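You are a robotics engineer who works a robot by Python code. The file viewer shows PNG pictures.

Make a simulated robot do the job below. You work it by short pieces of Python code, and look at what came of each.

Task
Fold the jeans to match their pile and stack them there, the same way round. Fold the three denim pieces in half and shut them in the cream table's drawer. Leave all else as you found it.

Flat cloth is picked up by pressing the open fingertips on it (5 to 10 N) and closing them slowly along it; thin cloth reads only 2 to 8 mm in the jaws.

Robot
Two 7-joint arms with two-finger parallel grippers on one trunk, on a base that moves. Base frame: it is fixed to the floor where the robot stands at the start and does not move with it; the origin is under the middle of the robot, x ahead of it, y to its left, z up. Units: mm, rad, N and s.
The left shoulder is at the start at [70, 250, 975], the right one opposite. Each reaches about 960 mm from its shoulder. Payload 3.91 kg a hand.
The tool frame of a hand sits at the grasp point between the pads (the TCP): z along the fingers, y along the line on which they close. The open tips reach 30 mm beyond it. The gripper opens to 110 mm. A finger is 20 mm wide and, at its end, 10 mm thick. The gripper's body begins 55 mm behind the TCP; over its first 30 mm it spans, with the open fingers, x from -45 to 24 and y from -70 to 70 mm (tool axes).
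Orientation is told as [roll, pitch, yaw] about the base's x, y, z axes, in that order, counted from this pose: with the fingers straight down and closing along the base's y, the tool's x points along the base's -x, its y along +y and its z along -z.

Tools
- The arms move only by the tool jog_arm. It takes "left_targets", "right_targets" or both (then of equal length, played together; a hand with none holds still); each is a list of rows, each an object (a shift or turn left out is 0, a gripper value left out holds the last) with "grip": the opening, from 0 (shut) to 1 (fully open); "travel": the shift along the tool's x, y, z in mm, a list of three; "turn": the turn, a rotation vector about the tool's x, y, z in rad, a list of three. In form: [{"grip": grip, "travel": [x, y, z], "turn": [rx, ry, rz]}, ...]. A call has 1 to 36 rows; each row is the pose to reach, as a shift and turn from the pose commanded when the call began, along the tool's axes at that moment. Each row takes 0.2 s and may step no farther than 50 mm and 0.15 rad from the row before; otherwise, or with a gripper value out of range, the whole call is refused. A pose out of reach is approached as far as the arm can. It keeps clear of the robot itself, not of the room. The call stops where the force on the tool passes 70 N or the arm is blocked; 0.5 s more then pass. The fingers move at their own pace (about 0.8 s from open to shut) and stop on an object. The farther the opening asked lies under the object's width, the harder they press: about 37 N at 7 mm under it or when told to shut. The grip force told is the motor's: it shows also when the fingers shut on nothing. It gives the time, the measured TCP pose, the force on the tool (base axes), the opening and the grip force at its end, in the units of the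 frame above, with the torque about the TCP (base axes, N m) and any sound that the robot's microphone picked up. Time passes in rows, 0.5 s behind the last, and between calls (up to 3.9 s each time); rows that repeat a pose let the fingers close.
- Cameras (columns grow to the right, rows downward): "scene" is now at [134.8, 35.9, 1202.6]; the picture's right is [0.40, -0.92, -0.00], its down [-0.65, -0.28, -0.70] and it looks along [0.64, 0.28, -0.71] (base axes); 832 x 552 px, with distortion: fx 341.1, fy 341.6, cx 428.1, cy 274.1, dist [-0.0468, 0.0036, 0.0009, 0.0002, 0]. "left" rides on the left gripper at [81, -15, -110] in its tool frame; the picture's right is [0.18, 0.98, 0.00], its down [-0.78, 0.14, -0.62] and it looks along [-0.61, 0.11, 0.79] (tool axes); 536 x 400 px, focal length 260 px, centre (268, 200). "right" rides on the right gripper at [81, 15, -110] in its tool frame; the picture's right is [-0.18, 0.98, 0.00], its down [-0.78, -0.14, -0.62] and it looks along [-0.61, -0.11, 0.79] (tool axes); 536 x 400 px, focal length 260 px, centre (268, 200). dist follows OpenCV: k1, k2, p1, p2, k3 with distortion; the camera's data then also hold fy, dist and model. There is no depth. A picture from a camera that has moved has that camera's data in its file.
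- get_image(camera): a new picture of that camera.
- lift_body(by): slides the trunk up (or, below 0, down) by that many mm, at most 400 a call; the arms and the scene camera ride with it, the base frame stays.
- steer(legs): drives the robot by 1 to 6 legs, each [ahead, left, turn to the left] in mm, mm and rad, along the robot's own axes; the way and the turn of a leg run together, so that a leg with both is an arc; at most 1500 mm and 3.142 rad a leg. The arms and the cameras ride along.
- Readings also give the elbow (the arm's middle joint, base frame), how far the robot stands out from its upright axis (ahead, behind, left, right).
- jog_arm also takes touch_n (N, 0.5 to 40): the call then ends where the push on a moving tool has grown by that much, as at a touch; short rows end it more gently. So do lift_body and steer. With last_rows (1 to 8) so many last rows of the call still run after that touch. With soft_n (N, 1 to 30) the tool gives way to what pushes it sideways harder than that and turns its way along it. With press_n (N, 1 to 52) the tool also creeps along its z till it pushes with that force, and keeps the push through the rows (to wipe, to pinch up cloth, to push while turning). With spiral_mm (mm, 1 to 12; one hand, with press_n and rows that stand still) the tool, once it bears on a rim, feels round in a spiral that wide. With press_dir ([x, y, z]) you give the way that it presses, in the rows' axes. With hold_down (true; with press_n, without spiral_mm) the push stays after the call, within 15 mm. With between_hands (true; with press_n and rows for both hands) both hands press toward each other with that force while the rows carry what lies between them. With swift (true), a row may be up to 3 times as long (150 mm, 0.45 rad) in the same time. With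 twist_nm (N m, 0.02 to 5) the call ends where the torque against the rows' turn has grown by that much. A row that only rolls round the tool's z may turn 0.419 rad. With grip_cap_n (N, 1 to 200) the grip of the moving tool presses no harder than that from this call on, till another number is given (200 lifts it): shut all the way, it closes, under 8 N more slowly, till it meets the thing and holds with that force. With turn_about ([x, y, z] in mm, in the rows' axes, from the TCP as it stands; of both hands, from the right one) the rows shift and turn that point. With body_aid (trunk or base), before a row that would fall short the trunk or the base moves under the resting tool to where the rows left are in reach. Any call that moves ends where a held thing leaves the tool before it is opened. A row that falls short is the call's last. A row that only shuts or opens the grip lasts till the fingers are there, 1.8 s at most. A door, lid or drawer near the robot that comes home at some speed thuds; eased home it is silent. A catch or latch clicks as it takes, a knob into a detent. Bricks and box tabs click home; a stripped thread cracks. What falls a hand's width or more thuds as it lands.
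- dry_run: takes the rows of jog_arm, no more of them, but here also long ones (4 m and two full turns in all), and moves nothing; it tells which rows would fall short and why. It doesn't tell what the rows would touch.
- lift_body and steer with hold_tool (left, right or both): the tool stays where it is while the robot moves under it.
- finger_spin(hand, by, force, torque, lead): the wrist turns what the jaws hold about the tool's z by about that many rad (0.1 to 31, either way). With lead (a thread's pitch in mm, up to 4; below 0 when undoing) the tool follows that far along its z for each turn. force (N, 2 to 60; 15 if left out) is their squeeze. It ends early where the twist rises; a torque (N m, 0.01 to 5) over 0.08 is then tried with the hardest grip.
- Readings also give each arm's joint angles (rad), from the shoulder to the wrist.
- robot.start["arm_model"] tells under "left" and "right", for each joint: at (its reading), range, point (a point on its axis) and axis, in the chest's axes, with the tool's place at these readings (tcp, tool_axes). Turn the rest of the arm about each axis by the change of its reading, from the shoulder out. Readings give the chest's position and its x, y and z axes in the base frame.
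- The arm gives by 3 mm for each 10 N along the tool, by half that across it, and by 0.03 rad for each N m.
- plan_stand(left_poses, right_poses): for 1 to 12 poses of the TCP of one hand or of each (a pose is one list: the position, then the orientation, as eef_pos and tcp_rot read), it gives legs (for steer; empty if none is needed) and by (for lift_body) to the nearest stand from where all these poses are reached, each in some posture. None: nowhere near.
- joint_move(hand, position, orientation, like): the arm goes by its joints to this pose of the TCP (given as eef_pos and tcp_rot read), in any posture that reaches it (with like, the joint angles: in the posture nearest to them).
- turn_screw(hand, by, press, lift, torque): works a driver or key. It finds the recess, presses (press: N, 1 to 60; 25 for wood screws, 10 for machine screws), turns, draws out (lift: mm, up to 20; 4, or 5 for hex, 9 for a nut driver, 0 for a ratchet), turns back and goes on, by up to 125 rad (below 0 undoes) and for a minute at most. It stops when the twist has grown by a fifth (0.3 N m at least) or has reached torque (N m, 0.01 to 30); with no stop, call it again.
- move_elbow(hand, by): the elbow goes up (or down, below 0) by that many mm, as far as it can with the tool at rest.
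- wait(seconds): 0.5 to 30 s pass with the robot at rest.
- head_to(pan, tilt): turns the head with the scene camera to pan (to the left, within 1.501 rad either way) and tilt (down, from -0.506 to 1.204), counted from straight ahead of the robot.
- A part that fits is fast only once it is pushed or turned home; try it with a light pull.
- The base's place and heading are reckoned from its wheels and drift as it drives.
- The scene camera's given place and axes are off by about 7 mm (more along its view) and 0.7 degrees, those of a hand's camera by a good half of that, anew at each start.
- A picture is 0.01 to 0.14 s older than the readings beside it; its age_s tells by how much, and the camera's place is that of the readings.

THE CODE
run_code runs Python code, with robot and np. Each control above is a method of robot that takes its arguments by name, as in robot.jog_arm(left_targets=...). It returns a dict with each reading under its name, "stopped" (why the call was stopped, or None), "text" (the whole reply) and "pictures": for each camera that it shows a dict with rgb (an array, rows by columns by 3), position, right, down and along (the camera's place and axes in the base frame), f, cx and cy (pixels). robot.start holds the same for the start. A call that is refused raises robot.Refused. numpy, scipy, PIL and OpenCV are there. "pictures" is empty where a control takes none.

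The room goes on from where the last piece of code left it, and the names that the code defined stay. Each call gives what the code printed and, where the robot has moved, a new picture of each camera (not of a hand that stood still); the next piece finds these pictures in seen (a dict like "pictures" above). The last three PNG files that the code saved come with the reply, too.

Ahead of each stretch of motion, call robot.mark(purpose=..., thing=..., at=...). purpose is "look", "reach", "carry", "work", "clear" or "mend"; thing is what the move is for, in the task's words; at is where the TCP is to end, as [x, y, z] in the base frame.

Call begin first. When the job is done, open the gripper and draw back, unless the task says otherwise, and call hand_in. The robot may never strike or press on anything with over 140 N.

Request:
begin()

```text
The code runs in /workdir/runs/start0.
clock: 0.0
left_eef_pos: [600.0, 248.9, 883.2]
left_tcp_rot: [-0.003, -0.005, -0.005]
left_force: [0.0, 0.0, 0.0]
left_ft_torque: [0.0, 0.0, 0.0]
left_grip_width: 110.0
left_grip_force: 0.0
left_joint angles: [1.714, 0.812, -1.506, 1.716, -1.454, 1.716, -2.231]
left_elbow: [357.0, 527.0, 1018.0]
right_eef_pos: [502.5, -31.5, 884.1]
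right_tcp_rot: [0.005, -0.007, -0.002]
right_force: [0.0, 0.0, 0.0]
right_ft_torque: [0.0, 0.0, 0.0]
right_grip_width: 110.0
right_grip_force: 0.1
right_joint angles: [1.695, 0.422, -1.445, 1.873, -1.419, 1.698, -1.672]
right_elbow: [439.9, -396.1, 1024.0]
trunk travel left (down, up): [-410.0, 530.0]
robot x, y, heading: [-1.4, -1.9, 0.001]
stands out: [650.0, 290.0, 600.0, 460.0]
chest position: [4.3, 0.8, 975.0]
chest axes: [[1.0, 0.0, -0.0042], [0.0, 1.0, -0.0008], [0.0042, 0.0008, 1.0]]
head pan, tilt: [0.414, 0.785]
at 0 s; pictures: scene, right, left
```

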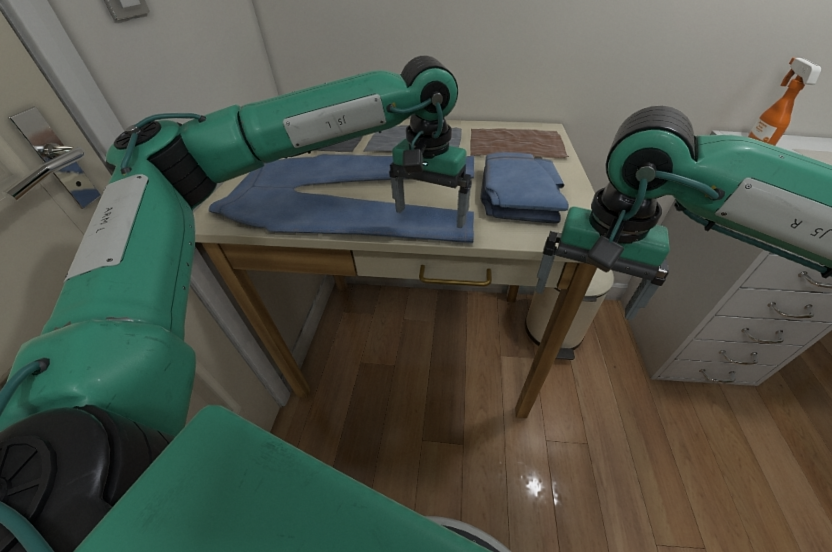

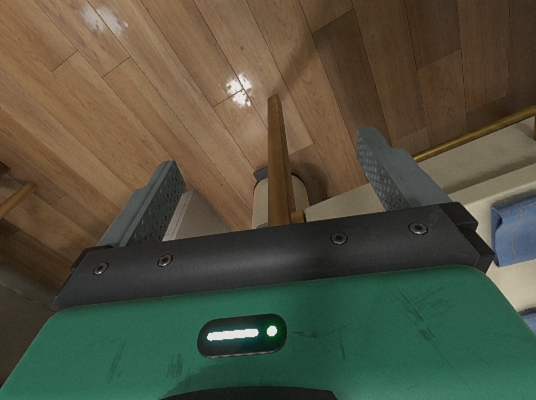

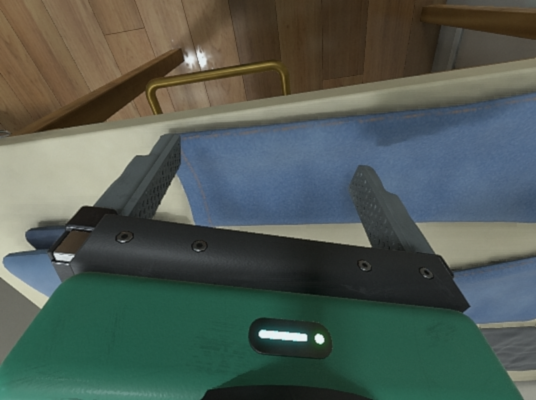

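```python
import cv2, json
from PIL import Image
s=robot.start
print(s.keys())
for k,v in s['pictures'].items():
    print(k,{a:(b if a!='rgb' else b.shape) for a,b in v.items()})
print(s['arm_model'])
print(s['text'])
im=s['pictures']['scene']['rgb']
Image.fromarray(im[100:310,180:620]).resize((1760,840),Image.LANCZOS).save('a.png')
```

```text
dict_keys(['stopped', 'text', 'clock', 'left_eef_pos', 'left_tcp_rot', 'left_force', 'left_ft_torque', 'left_grip_width', 'left_grip_force', 'left_joint angles', 'left_elbow', 'right_eef_pos', 'right_tcp_rot', 'right_force', 'right_ft_torque', 'right_grip_width', 'right_grip_force', 'right_joint angles', 'right_elbow', 'trunk travel left (down, up)', 'robot x, y, heading', 'stands out', 'chest position', 'chest axes', 'head pan, tilt', 'pictures', 'arm_model'])
scene {'position': array([ 134.8,   35.9, 1202.6]), 'right': array([ 0.4022, -0.9156, -0.001 ]), 'down': array([-0.6503, -0.2849, -0.7043]), 'along': array([ 0.6445,  0.2839, -0.71  ]), 'f': 341.1, 'cx': 428.1, 'cy': 274.1, 'fy': 341.6, 'dist': array([-0.0468,  0.0036,  0.0009,  0.0002,  0.    ]), 'model': 'radial', 'age_s': 0.016, 'rgb': (552, 832, 3)}
right {'position': array([420.9, -18.2, 994. ]), 'right': array([0.1794, 0.9838, 0.0069]), 'down': array([ 0.7702, -0.1448,  0.6212]), 'along': array([ 0.612 , -0.1062, -0.7837]), 'f': 259.9, 'cx': 268.0, 'cy': 200.0, 'age_s': 0.036, 'rgb': (400, 536, 3)}
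left {'position': array([518.1, 235.2, 993.6]), 'right': array([-0.1727,  0.9849, -0.0046]), 'down': array([0.7721, 0.1383, 0.6203]), 'along': array([ 0.6116,  0.1035, -0.7844]), 'f': 259.9, 'cx': 268.0, 'cy': 200.0, 'age_s': 0.02, 'rgb': (400, 536, 3)}
{'left': {'at': [1.71426, 0.8121, -1.50604, 1.71601, -1.45316, 1.71496, -2.23123], 'range': [[-1.15192, 2.96706], [-0.40143, 2.56563], [-2.56563, 2.56563], [0.03491, 2.51327], [-2.86234, 2.86234], [-2.00713, 2.00713], [-3.00197, 3.00197]], 'point': [[65.9, 173.6, 0.7], [65.9, 249.2, 0.8], [147.6, 336.3, 13.0], [352.3, 525.8, 44.9], [438.9, 445.3, 65.6], [590.1, 247.9, 104.2], [590.8, 247.8, 49.2]], 'axis': [[0.0, -1.0, -0.0008], [-0.1471, -0.0008, 0.9891], [-0.6805, -0.7256, -0.1018], [0.1933, -0.0438, -0.9802], [-0.6009, 0.7845, -0.1535], [0.793, 0.6092, 0.0095], [-0.0136, 0.0021, 0.9999]], 'slides': [False, False, False, False, False, False, False], 'tcp': [592.7, 247.5, -85.8], 'tool_axes': [[-0.9999, 0.0054, -0.0136], [0.0054, 1.0, -0.0021], [0.0136, -0.0021, -0.9999]]}, 'right': {'at': [1.69541, 0.42237, -1.44461, 1.87326, -1.4186, 1.69786, -1.6729], 'range': [[-1.15192, 2.96706], [-0.40143, 2.56563], [-2.56563, 2.56563], [0.03491, 2.51327], [-2.86234, 2.86234], [-2.00713, 2.00713], [-3.00197, 3.00197]], 'point': [[65.9, -175.2, 0.5], [65.9, -250.8, 0.4], [174.5, -299.9, 14.4], [435.5, -396.6, 50.7], [466.9, -282.4, 69.9], [492.1, -34.3, 103.9], [492.9, -34.0, 48.9]], 'axis': [[0.0, -1.0, -0.0008], [0.1284, 0.0008, -0.9917], [0.9046, -0.41, 0.1168], [-0.1785, -0.1155, 0.9771], [0.1001, 0.9858, 0.1349], [-0.9946, 0.103, -0.0143], [0.0151, 0.0067, -0.9999]], 'slides': [False, False, False, False, False, False, False], 'tcp': [495.0, -33.1, -86.1], 'tool_axes': [[-0.9999, 0.0011, -0.0151], [0.001, 1.0, 0.0067], [0.0151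, 0.0067, -0.9999]]}}
clock: 0.0
left_eef_pos: [600.0, 248.9, 883.2]
left_tcp_rot: [-0.003, -0.005, -0.005]
left_force: [0.0, 0.0, 0.0]
left_ft_torque: [0.0, 0.0, 0.0]
left_grip_width: 110.0
left_grip_force: 0.0
left_joint angles: [1.714, 0.812, -1.506, 1.716, -1.454, 1.716, -2.231]
left_elbow: [357.0, 527.0, 1018.0]
right_eef_pos: [502.5, -31.5, 884.1]
right_tcp_rot: [0.005, -0.007, -0.002]
right_force: [0.0, 0.0, 0.0]
right_ft_torque: [0.0, 0.0, 0.0]
right_grip_width: 110.0
right_grip_force: 0.1
right_joint angles: [1.695, 0.422, -1.445, 1.873, -1.419, 1.698, -1.672]
right_elbow: [439.9, -396.1, 1024.0]
trunk travel left (down, up): [-410.0, 530.0]
robot x, y, heading: [-1.4, -1.9, 0.001]
stands out: [650.0, 290.0, 600.0, 460.0]
chest position: [4.3, 0.8, 975.0]
chest axes: [[1.0, 0.0, -0.0042], [0.0, 1.0, -0.0008], [0.0042, 0.0008, 1.0]]
head pan, tilt: [0.414, 0.785]
at 0 s; pictures: a.png
```

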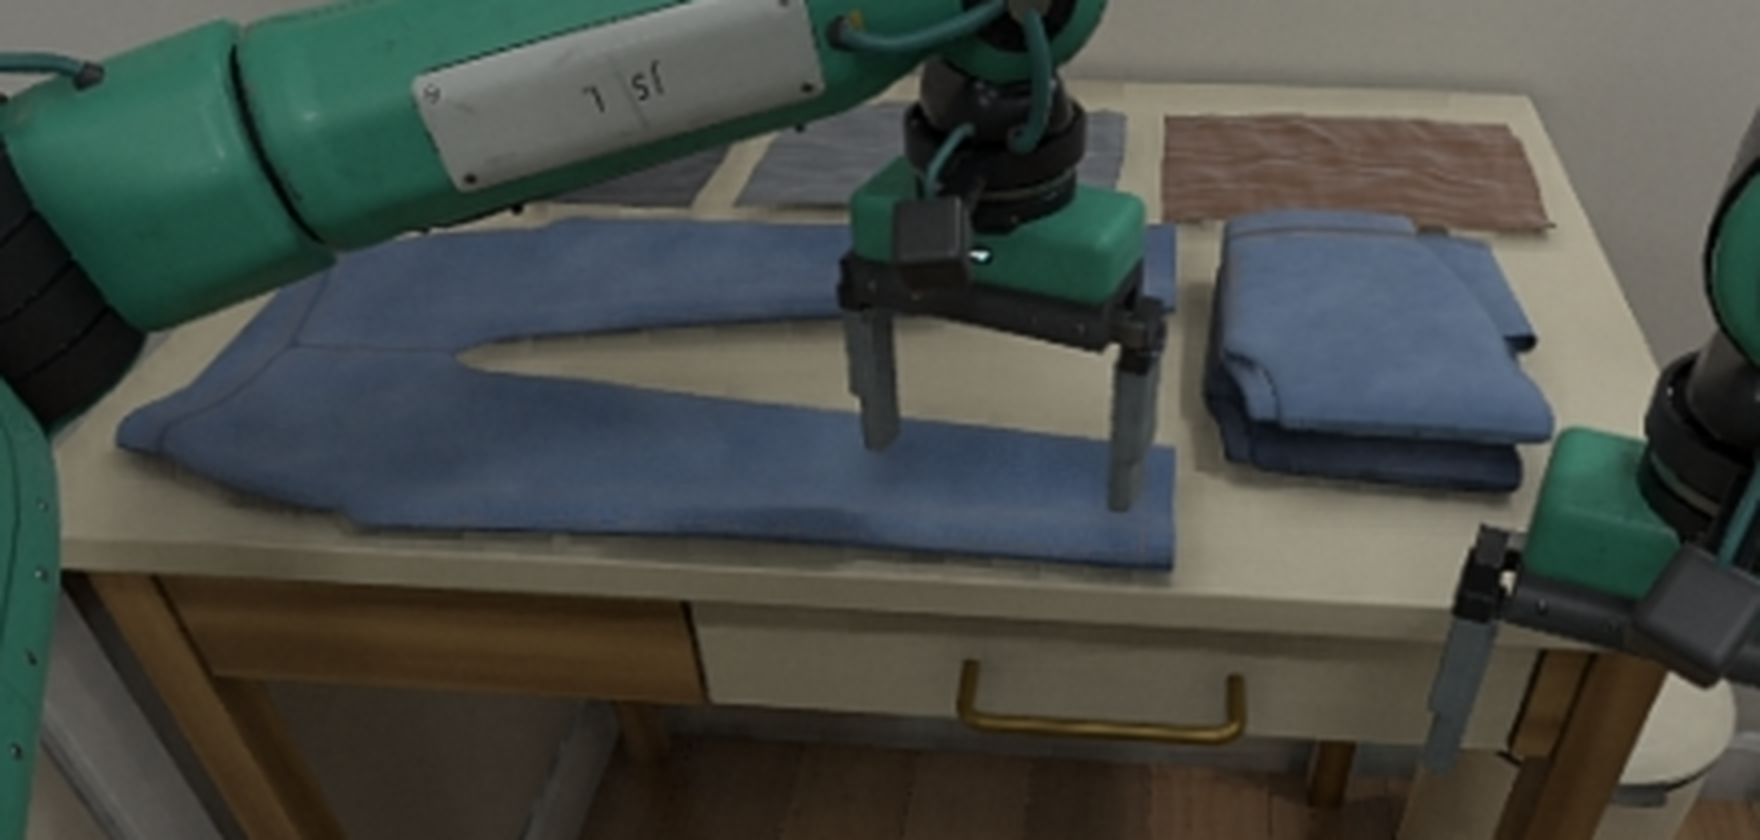

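```python
from scipy.spatial.transform import Rotation as Rot
np.set_printoptions(precision=1,suppress=True,linewidth=150)
def KD(c):
    K=np.array([[c['f'],0,c['cx']],[0,c.get('fy',c['f']),c['cy']],[0,0,1.]])
    return K,np.array(c.get('dist',np.zeros(5)),float)
def ray(c,p):
    K,D=KD(c)
    u=cv2.undistortPointsIter(np.array([[p]],float),K,D,None,None,(3,50,1e-9))[0,0]
    d=np.array(c['right'])*u[0]+np.array(c['down'])*u[1]+np.array(c['along'])
    return np.array(c['position'],float),d/np.linalg.norm(d)
def onz(c,p,z):
    o,d=ray(c,p); return o+d*(z-o[2])/d[2]
def proj(c,P):
    P=np.atleast_2d(np.array(P,float))-np.array(c['position'])
    Q=np.stack([P@np.array(c['right']),P@np.array(c['down']),P@np.array(c['along'])],1)
    K,D=KD(c)
    return cv2.projectPoints(Q,np.zeros(3),np.zeros(3),K,D)[0][:,0]
def tri(*obs):
    A=np.zeros((3,3));b=np.zeros(3);R=[]
    for c,p in obs:
        o,d=ray(c,p);M=np.eye(3)-np.outer(d,d);A+=M;b+=M@o;R.append((o,M))
    X=np.linalg.solve(A,b)
    return X,[round(float(np.linalg.norm(M@(X-o))),1) for o,M in R]
def crop(c,box,k,name,grid=True):
    im=c['rgb'] if isinstance(c,dict) else c
    x0,y0,x1,y1=box
    a=np.array(Image.fromarray(im[y0:y1,x0:x1]).resize(((x1-x0)*k,(y1-y0)*k),Image.BICUBIC))
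    if grid:
        st=10 if k>=6 else 20
        for x in range((x0//st+1)*st,x1,st):
            X=int((x-x0+.5)*k); cv2.line(a,(X,0),(X,8),(255,255,0),1); cv2.putText(a,str(x),(X-12,20),0,.35,(255,255,0),1)
        for y in range((y0//st+1)*st,y1,st):
            Y=int((y-y0+.5)*k); cv2.line(a,(0,Y),(8,Y),(255,255,0),1); cv2.putText(a,str(y),(10,Y+4),0,.35,(255,255,0),1)
    Image.fromarray(a).save(name)
S0=s['pictures']['scene'];L0=s['pictures']['left'];R0=s['pictures']['right']
print('hem near corner',tri((S0,(473,241)),(L0,(181,134))))
print('handle L',tri((S0,(421,279)),(L0,(283,66))))
print('handle R',tri((S0,(490,283)),(L0,(149,84))))
print('leg FR foot',onz(S0,(522,417),0),onz(R0,(273,97),0),onz(L0,(181,49),0))
print('leg FL foot',onz(S0,(303,397),0))
crop(S0,(470,130,590,240),10,'a.png')
crop(L0,(0,0,536,400),3,'b.png')
```

```text
hem near corner (array([635.3, 167.7, 773. ]), [7.7, 7.7])
handle L (array([576.6, 253.7, 691.8]), [6.5, 6.5])
handle R (array([619.3, 115.6, 694. ]), [4.6, 4.6])
leg FR foot [709.3 -73.   -0. ] [720.3 -47.1   0. ] [710.  -31.2   0. ]
leg FL foot [456.8 683.5  -0. ]
at 0 s; pictures: a.png, b.png
```

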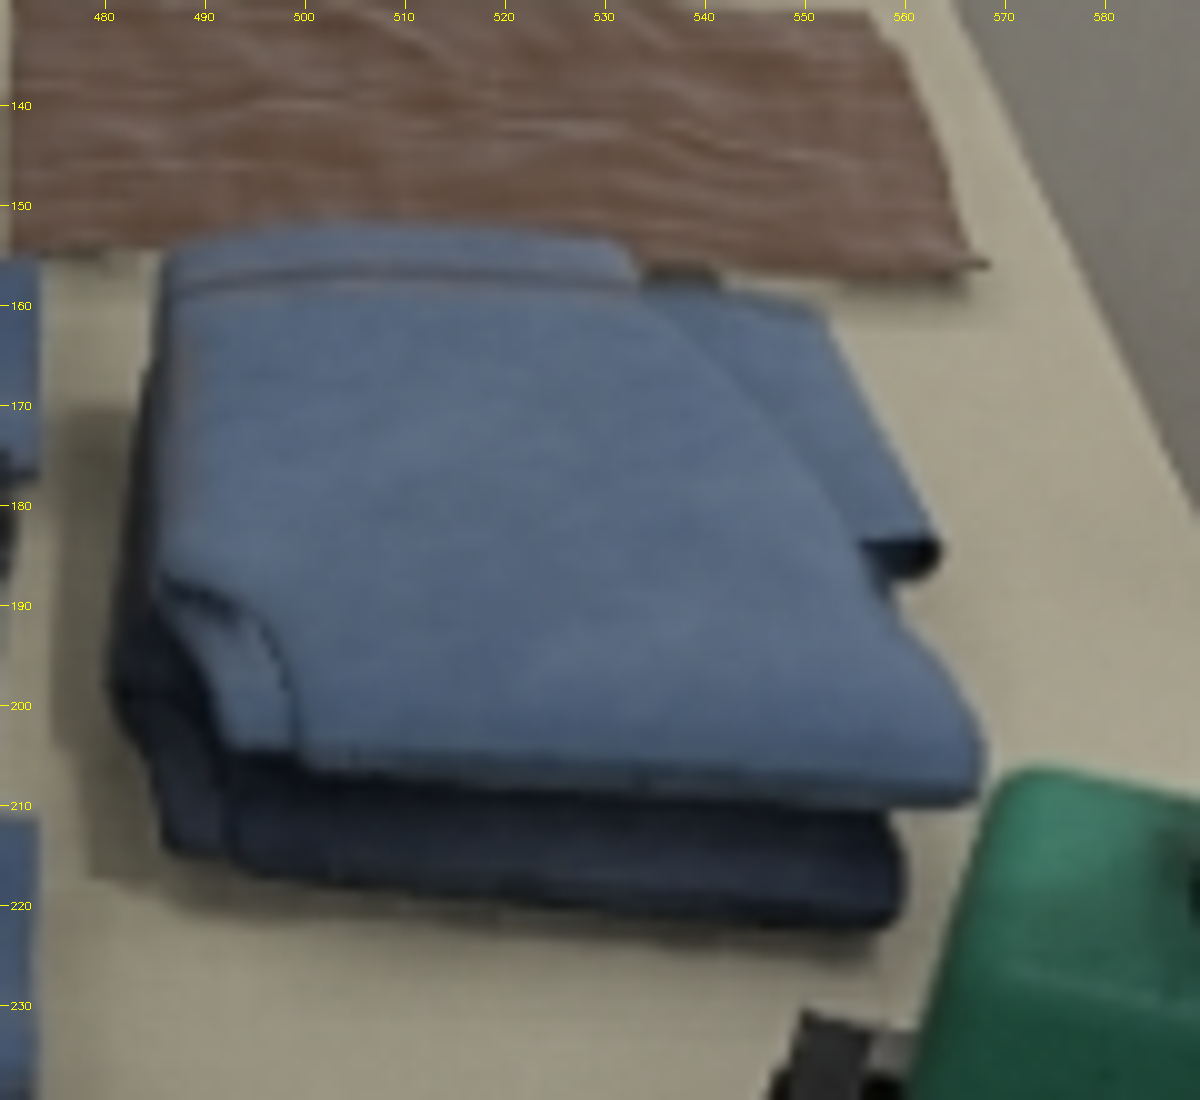

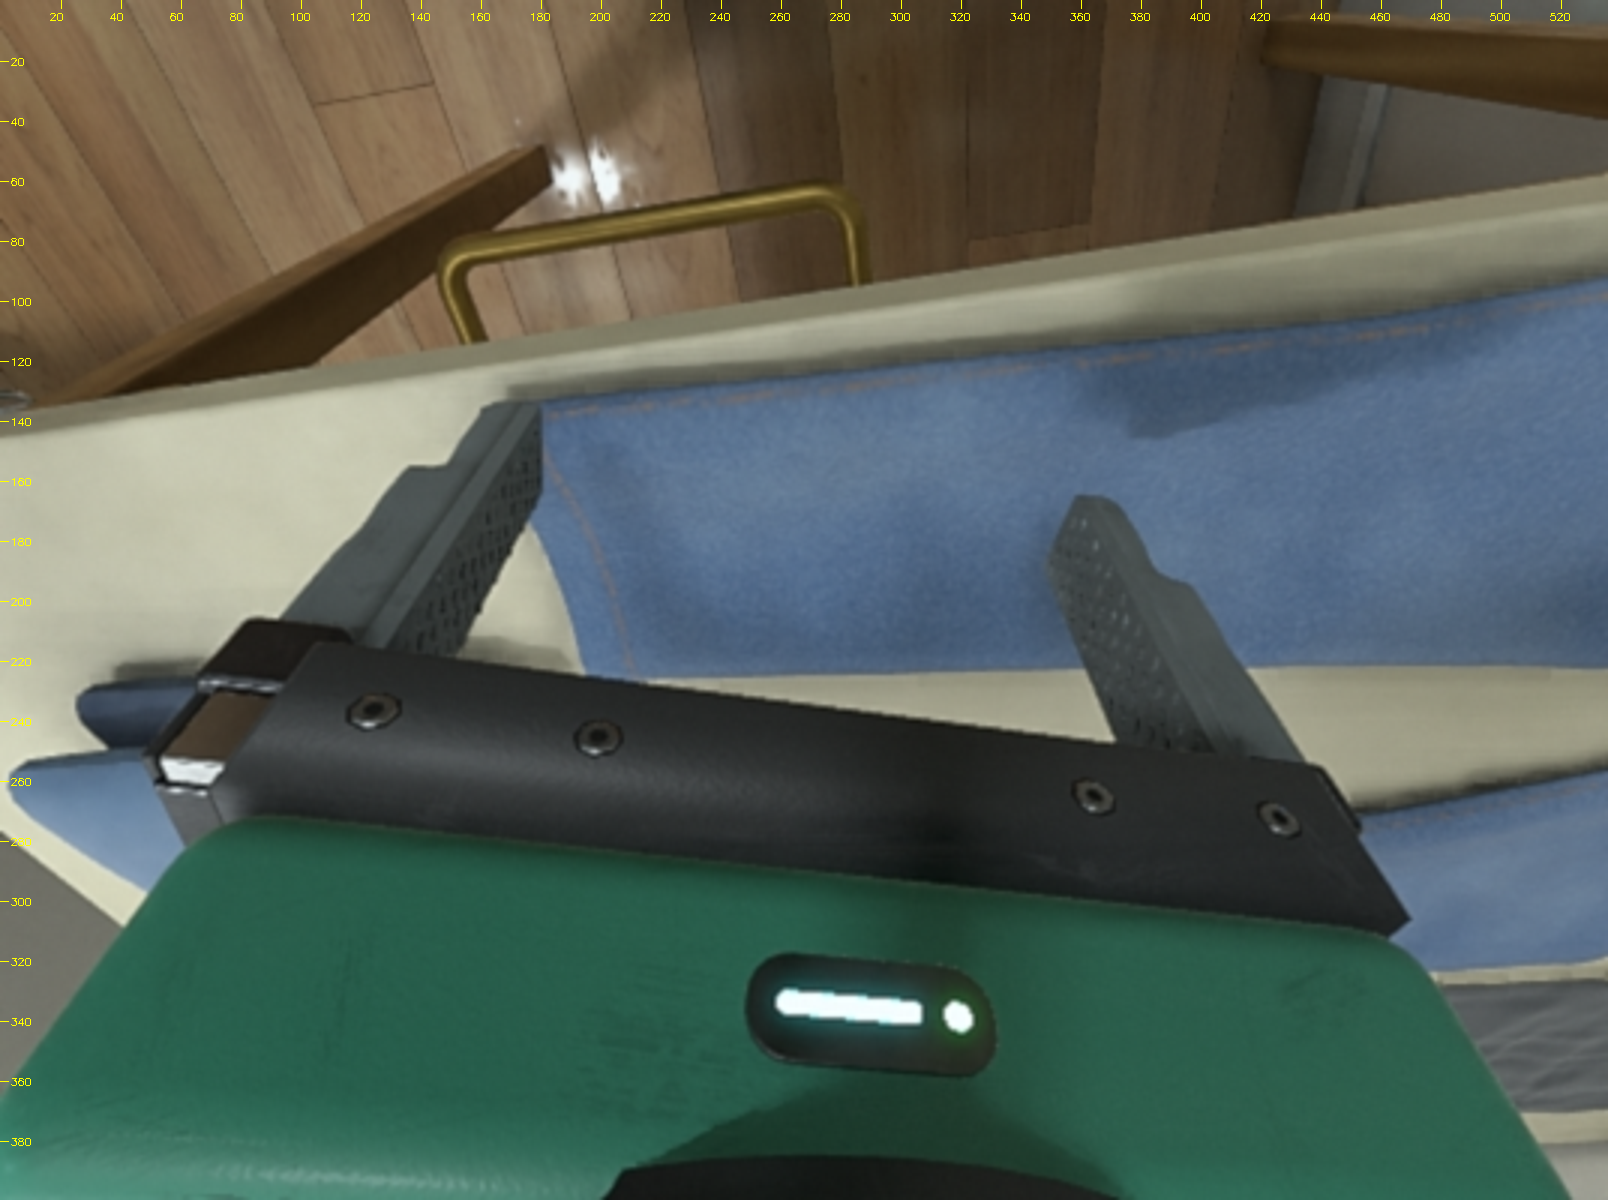

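```python
for nm,p in dict(FRcorner=(592,250),FLedge=(196,235),FLedge2=(350,243),fe3=(545,252),BR=(562,124),Redge=(595,195),backedge=(450,120),Ledge=(195,214)).items():
    print(nm,onz(S0,p,760))
print([onz(L0,p,760) for p in [(0,144),(268,110),(535,70)]])
def ortho(c,z,org,yaw,ur,vr,k=1.5,name=None,grid=50):
    # u along yaw direction (depth), v to the left; image: up=+u, left=+v
    eu=np.array([np.cos(yaw),np.sin(yaw),0]);ev=np.array([-np.sin(yaw),np.cos(yaw),0])
    us=np.arange(ur[1],ur[0],-1/k);vs=np.arange(vr[1],vr[0],-1/k)
    V,U=np.meshgrid(vs,us)
    P=np.array([org[0],org[1],z])+U[...,None]*eu+V[...,None]*ev
    Pc=P.reshape(-1,3)-np.array(c['position'])
    Q=np.stack([Pc@np.array(c['right']),Pc@np.array(c['down']),Pc@np.array(c['along'])],1)
    K,D=KD(c)
    x=Q[:,0]/Q[:,2];y=Q[:,1]/Q[:,2];r2=x*x+y*y
    f=1+D[0]*r2+D[1]*r2*r2+D[4]*r2**3
    xd=x*f+2*D[2]*x*y+D[3]*(r2+2*x*x);yd=y*f+D[2]*(r2+2*y*y)+2*D[3]*x*y
    mx=(K[0,0]*xd+K[0,2]);my=(K[1,1]*yd+K[1,2])
    mx[Q[:,2]<=0]=-10
    a=cv2.remap(c['rgb'],mx.reshape(U.shape).astype(np.float32),my.reshape(U.shape).astype(np.float32),cv2.INTER_CUBIC)
    if grid:
        a=a.copy()
        for u in range(int(np.ceil(ur[0]/grid))*grid,int(ur[1])+1,grid):
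            Y=int((ur[1]-u)*k)
            cv2.putText(a,str(u),(2,Y+4),0,.4,(255,255,0),1)
            for v in range(int(np.ceil(vr[0]/grid))*grid,int(vr[1])+1,grid):
                X=int((vr[1]-v)*k); cv2.drawMarker(a,(X,Y),(255,255,0),cv2.MARKER_CROSS,5,1)
        for v in range(int(np.ceil(vr[0]/grid))*grid,int(vr[1])+1,grid):
            X=int((vr[1]-v)*k); cv2.putText(a,str(v),(X-14,12),0,.4,(255,255,0),1)
    if name: Image.fromarray(a).save(name)
    return a
ortho(S0,760,(0,0),0.322,(560,1300),(-400,750),1.4,'a.png');
```

```text
FRcorner [729.2 -58.3 760. ]
FLedge [446.3 710.7 760. ]
FLedge2 [554.2 392.7 760. ]
fe3 [684.7  27.2 760. ]
BR [1361.8   87.1  760. ]
Redge [944.6 -48.1 760. ]
backedge [1235.8  439.4  760. ]
Ledge [500.1 778.6 760. ]
[array([677.5,  -5.7, 760. ]), array([598.6, 248.2, 760. ]), array([528.3, 457.5, 760. ])]
at 0 s; pictures: a.png
```

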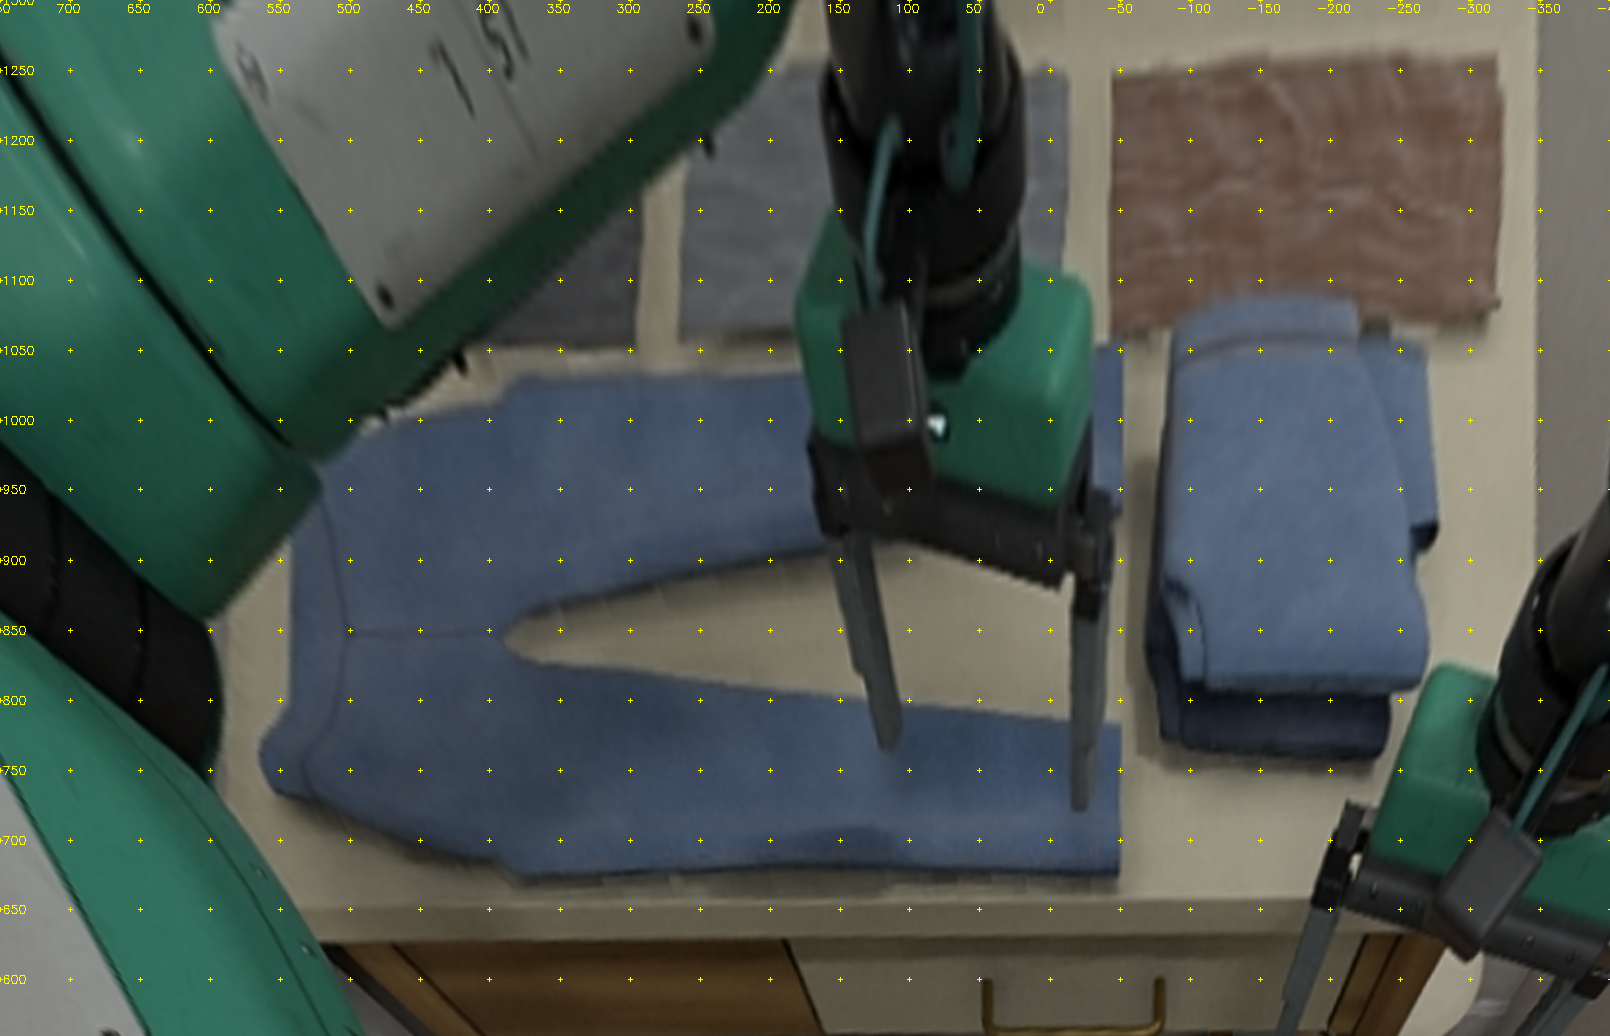

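```python
YAW=0.322
def T(P):
    P=np.array(P,float);c,s_=np.cos(YAW),np.sin(YAW)
    return np.stack([c*P[...,0]+s_*P[...,1],-s_*P[...,0]+c*P[...,1],P[...,2]],-1)
def B(P):
    P=np.array(P,float);c,s_=np.cos(YAW),np.sin(YAW)
    return np.stack([c*P[...,0]-s_*P[...,1],s_*P[...,0]+c*P[...,1],P[...,2]],-1)
for nm,p in dict(corner=(337,288),skirt=(305,365),doorjamb=(288,405),door=(272,428),back=(420,288),cabL=(654,379),cabR=(757,386),cabback=(622,305),bin=(567,360),legFL=(303,397),legFR=(522,417),legBL=(342,291),legBR=(512,301),base=(470,524)).items():
    print(nm,T(onz(S0,p,0)))
print(T(s['left_elbow']),T(s['right_elbow']))
crop(S0,(0,0,416,460),3,'a.png')
```

```text
corner [1194.2  528.2    0. ]
skirt [779.  541.1   0. ]
doorjamb [614.2 548.3   0. ]
door [528.3 574.    0. ]
back [1230.5  132.     0. ]
cabL [ 837.8 -822.4    0. ]
cabR [  835.7 -1226.8     0. ]
cabback [1209.  -808.1    0. ]
bin [ 896.  -496.3    0. ]
legFL [649.6 503.8  -0. ]
legFR [ 649.7 -293.7   -0. ]
legBL [1177.6  499.     0. ]
legBR [1188.3 -299.7    0. ]
base [ 317.  -113.7    0. ]
[ 505.4  386.9 1018. ] [ 291.9 -515.  1024. ]
at 0 s; pictures: a.png
```

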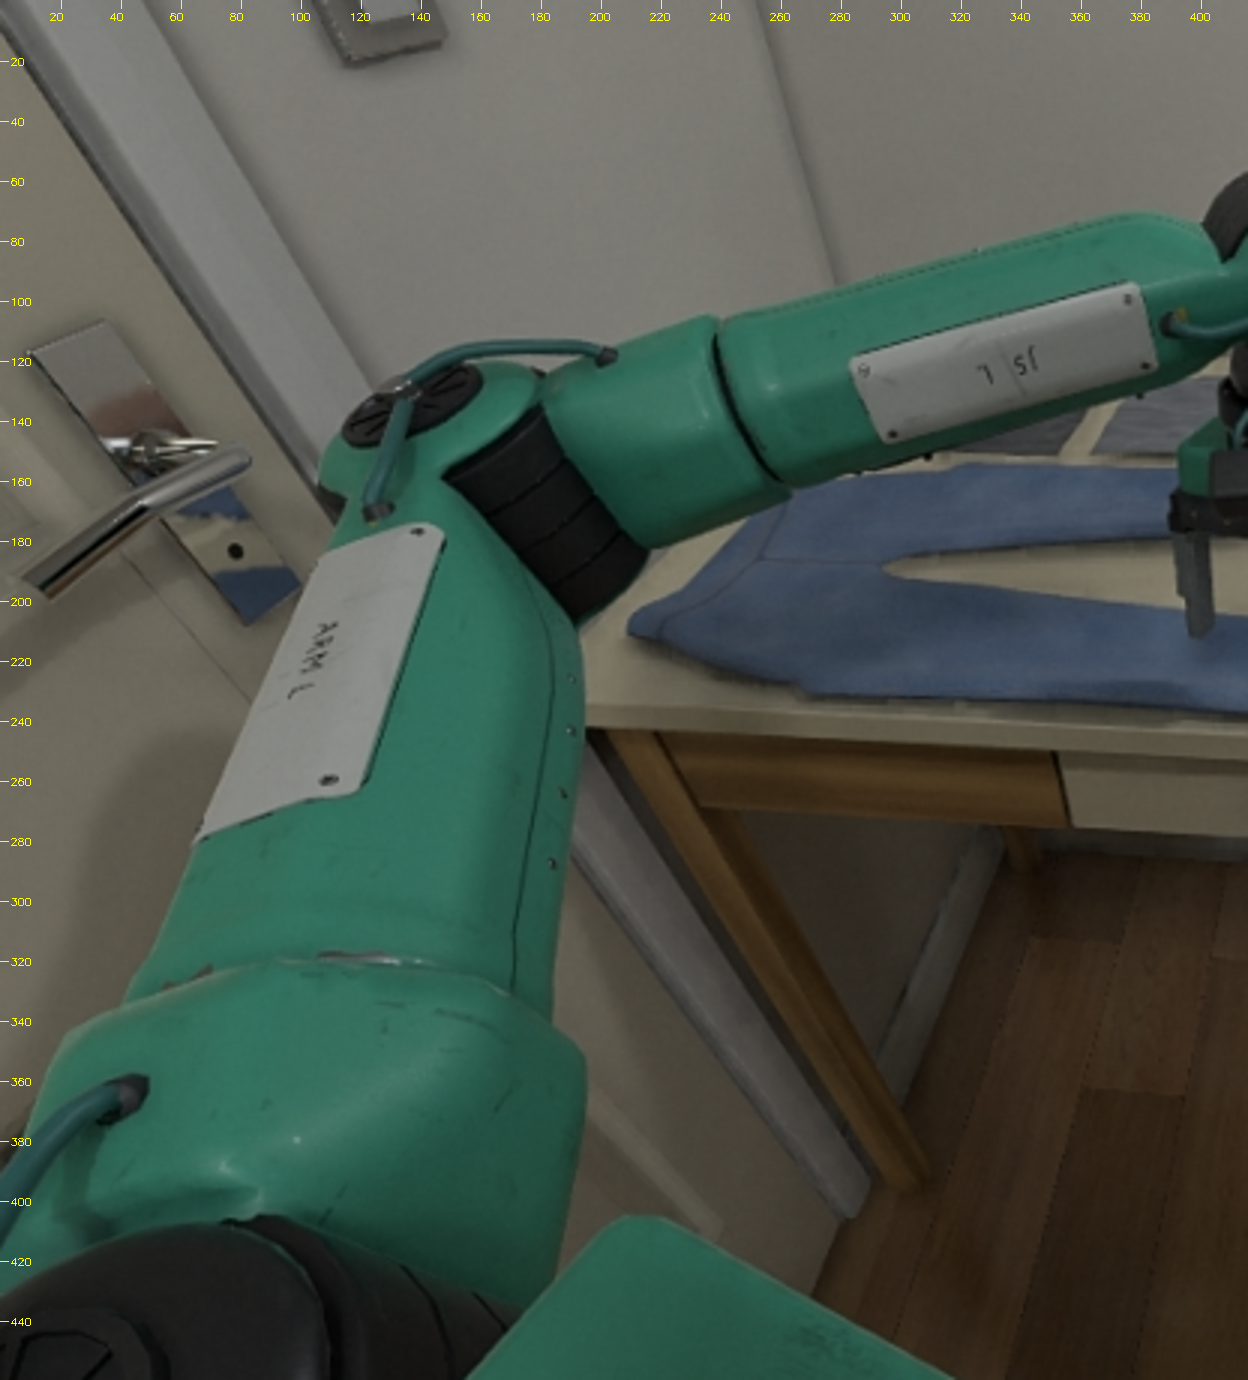

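```python
robot.mark(purpose="look",thing="jeans, their pile and the denim pieces",at=[600,249,1183])
r=robot.lift_body(by=300)
print(r['text'])
S1=robot.get_image(camera='scene')['pictures']['scene']
print({a:b for a,b in S1.items() if a!='rgb'})
crop(S1,(200,150,620,370),4,'a.png')
```

```text
clock: 4.3
left_eef_pos: [600.9, 249.1, 1181.8]
left_tcp_rot: [-0.003, -0.004, -0.005]
left_force: [0.3, 0.0, -0.1]
left_ft_torque: [0.01, 0.04, 0.01]
left_grip_width: 110.0
left_grip_force: 0.1
left_joint angles: [1.714, 0.813, -1.508, 1.717, -1.452, 1.712, -2.231]
left_elbow: [356.0, 527.0, 1318.1]
right_eef_pos: [502.7, -31.6, 1183.2]
right_tcp_rot: [0.005, -0.005, 0.0]
right_force: [0.1, -0.1, 0.2]
right_ft_torque: [0.02, 0.02, 0.0]
right_grip_width: 110.0
right_grip_force: 0.1
right_joint angles: [1.698, 0.424, -1.45, 1.876, -1.417, 1.693, -1.672]
right_elbow: [440.0, -396.0, 1325.0]
trunk travel left (down, up): [-710.0, 230.0]
robot x, y, heading: [-1.4, -1.9, 0.001]
stands out: [660.0, 290.0, 600.0, 460.0]
chest position: [5.8, 1.0, 1275.1]
chest axes: [[1.0, 0.0, -0.0044], [0.0, 1.0, -0.0008], [0.0044, 0.0008, 1.0]]
head pan, tilt: [0.414, 0.785]
{'position': array([ 136.3,   36.2, 1502.9]), 'right': array([ 0.4, -0.9, -0. ]), 'down': array([-0.7, -0.3, -0.7]), 'along': array([ 0.6,  0.3, -0.7]), 'f': 341.1, 'cx': 428.1, 'cy': 274.1, 'fy': 341.6, 'dist': array([-0.,  0.,  0.,  0.,  0.]), 'model': 'radial', 'age_s': 0.027}
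at 4 s; pictures: scene, right, left, a.png
```

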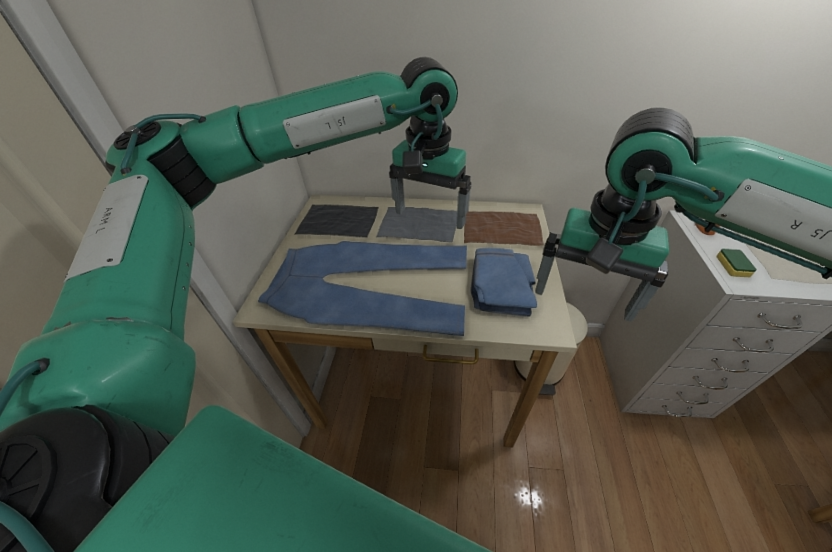

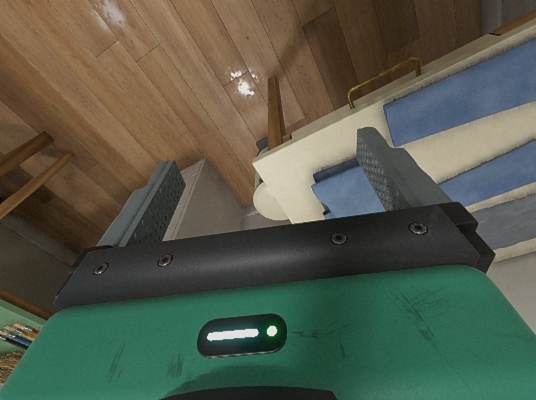

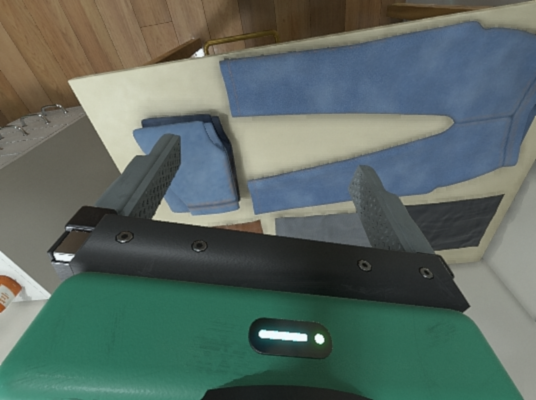

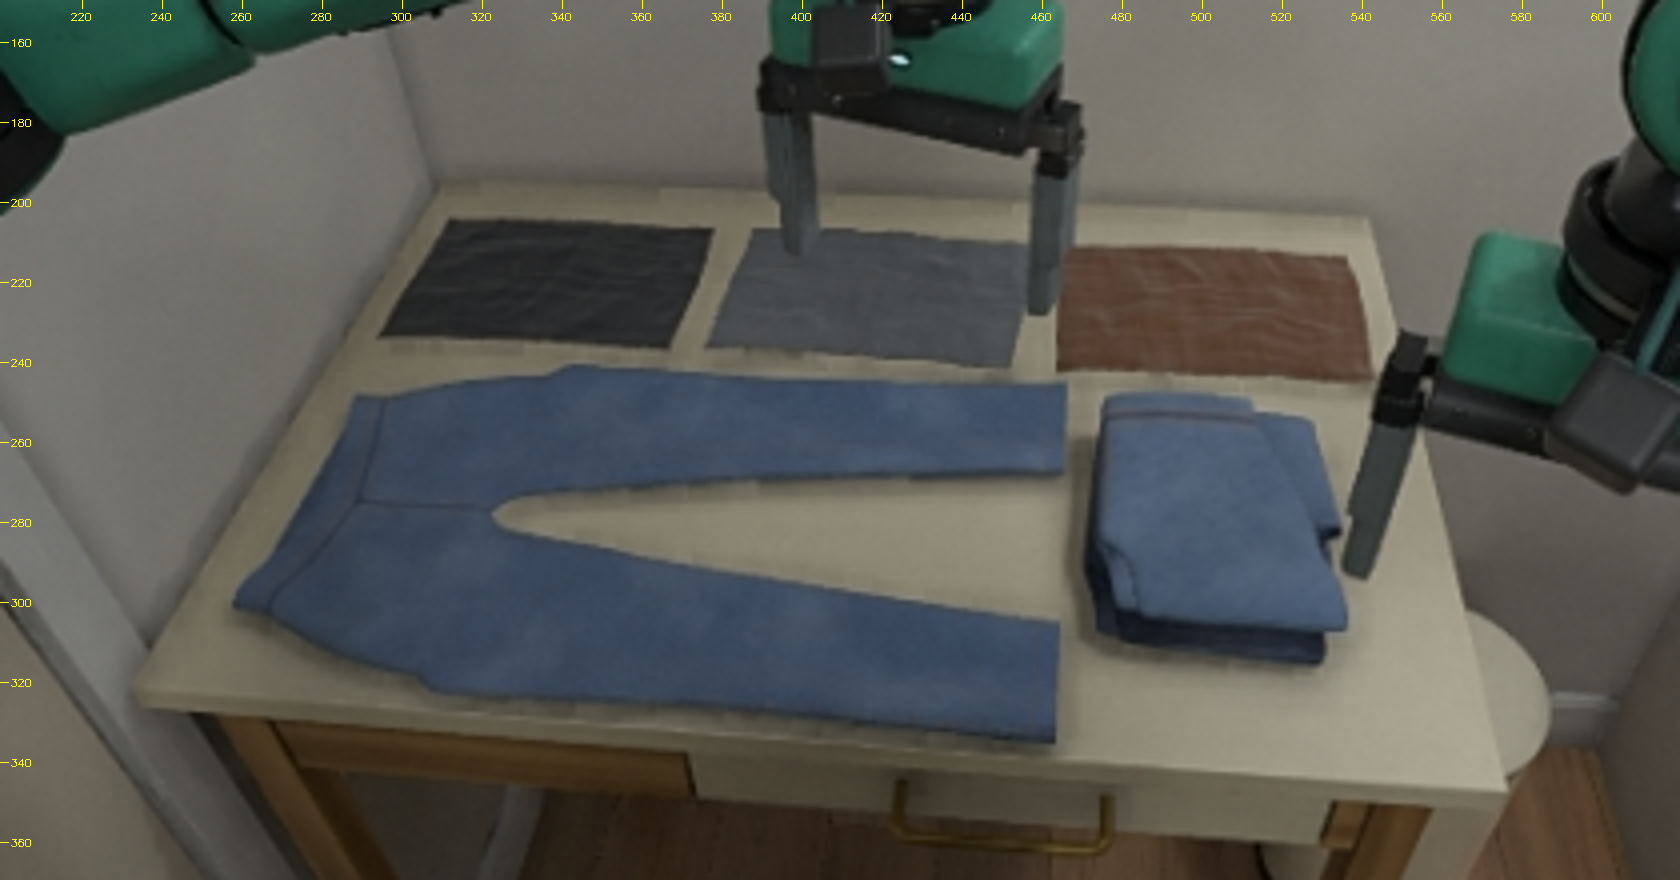

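```python
def shot(cam,n=4):
    cs=[robot.get_image(camera=cam)['pictures'][cam] for _ in range(n)]
    c=dict(cs[-1]); c['rgb']=np.mean([x['rgb'].astype(float) for x in cs],0).round().astype(np.uint8)
    return c
S1=shot('scene',6);L1=shot('left',6);R1=shot('right',6)
crop(L1,(40,0,290,250),6,'a.png')
crop(L1,(290,0,536,270),6,'b.png')
crop(R1,(230,30,536,270),5,'c.png')
```

```text
at 4 s; pictures: a.png, b.png, c.png
```

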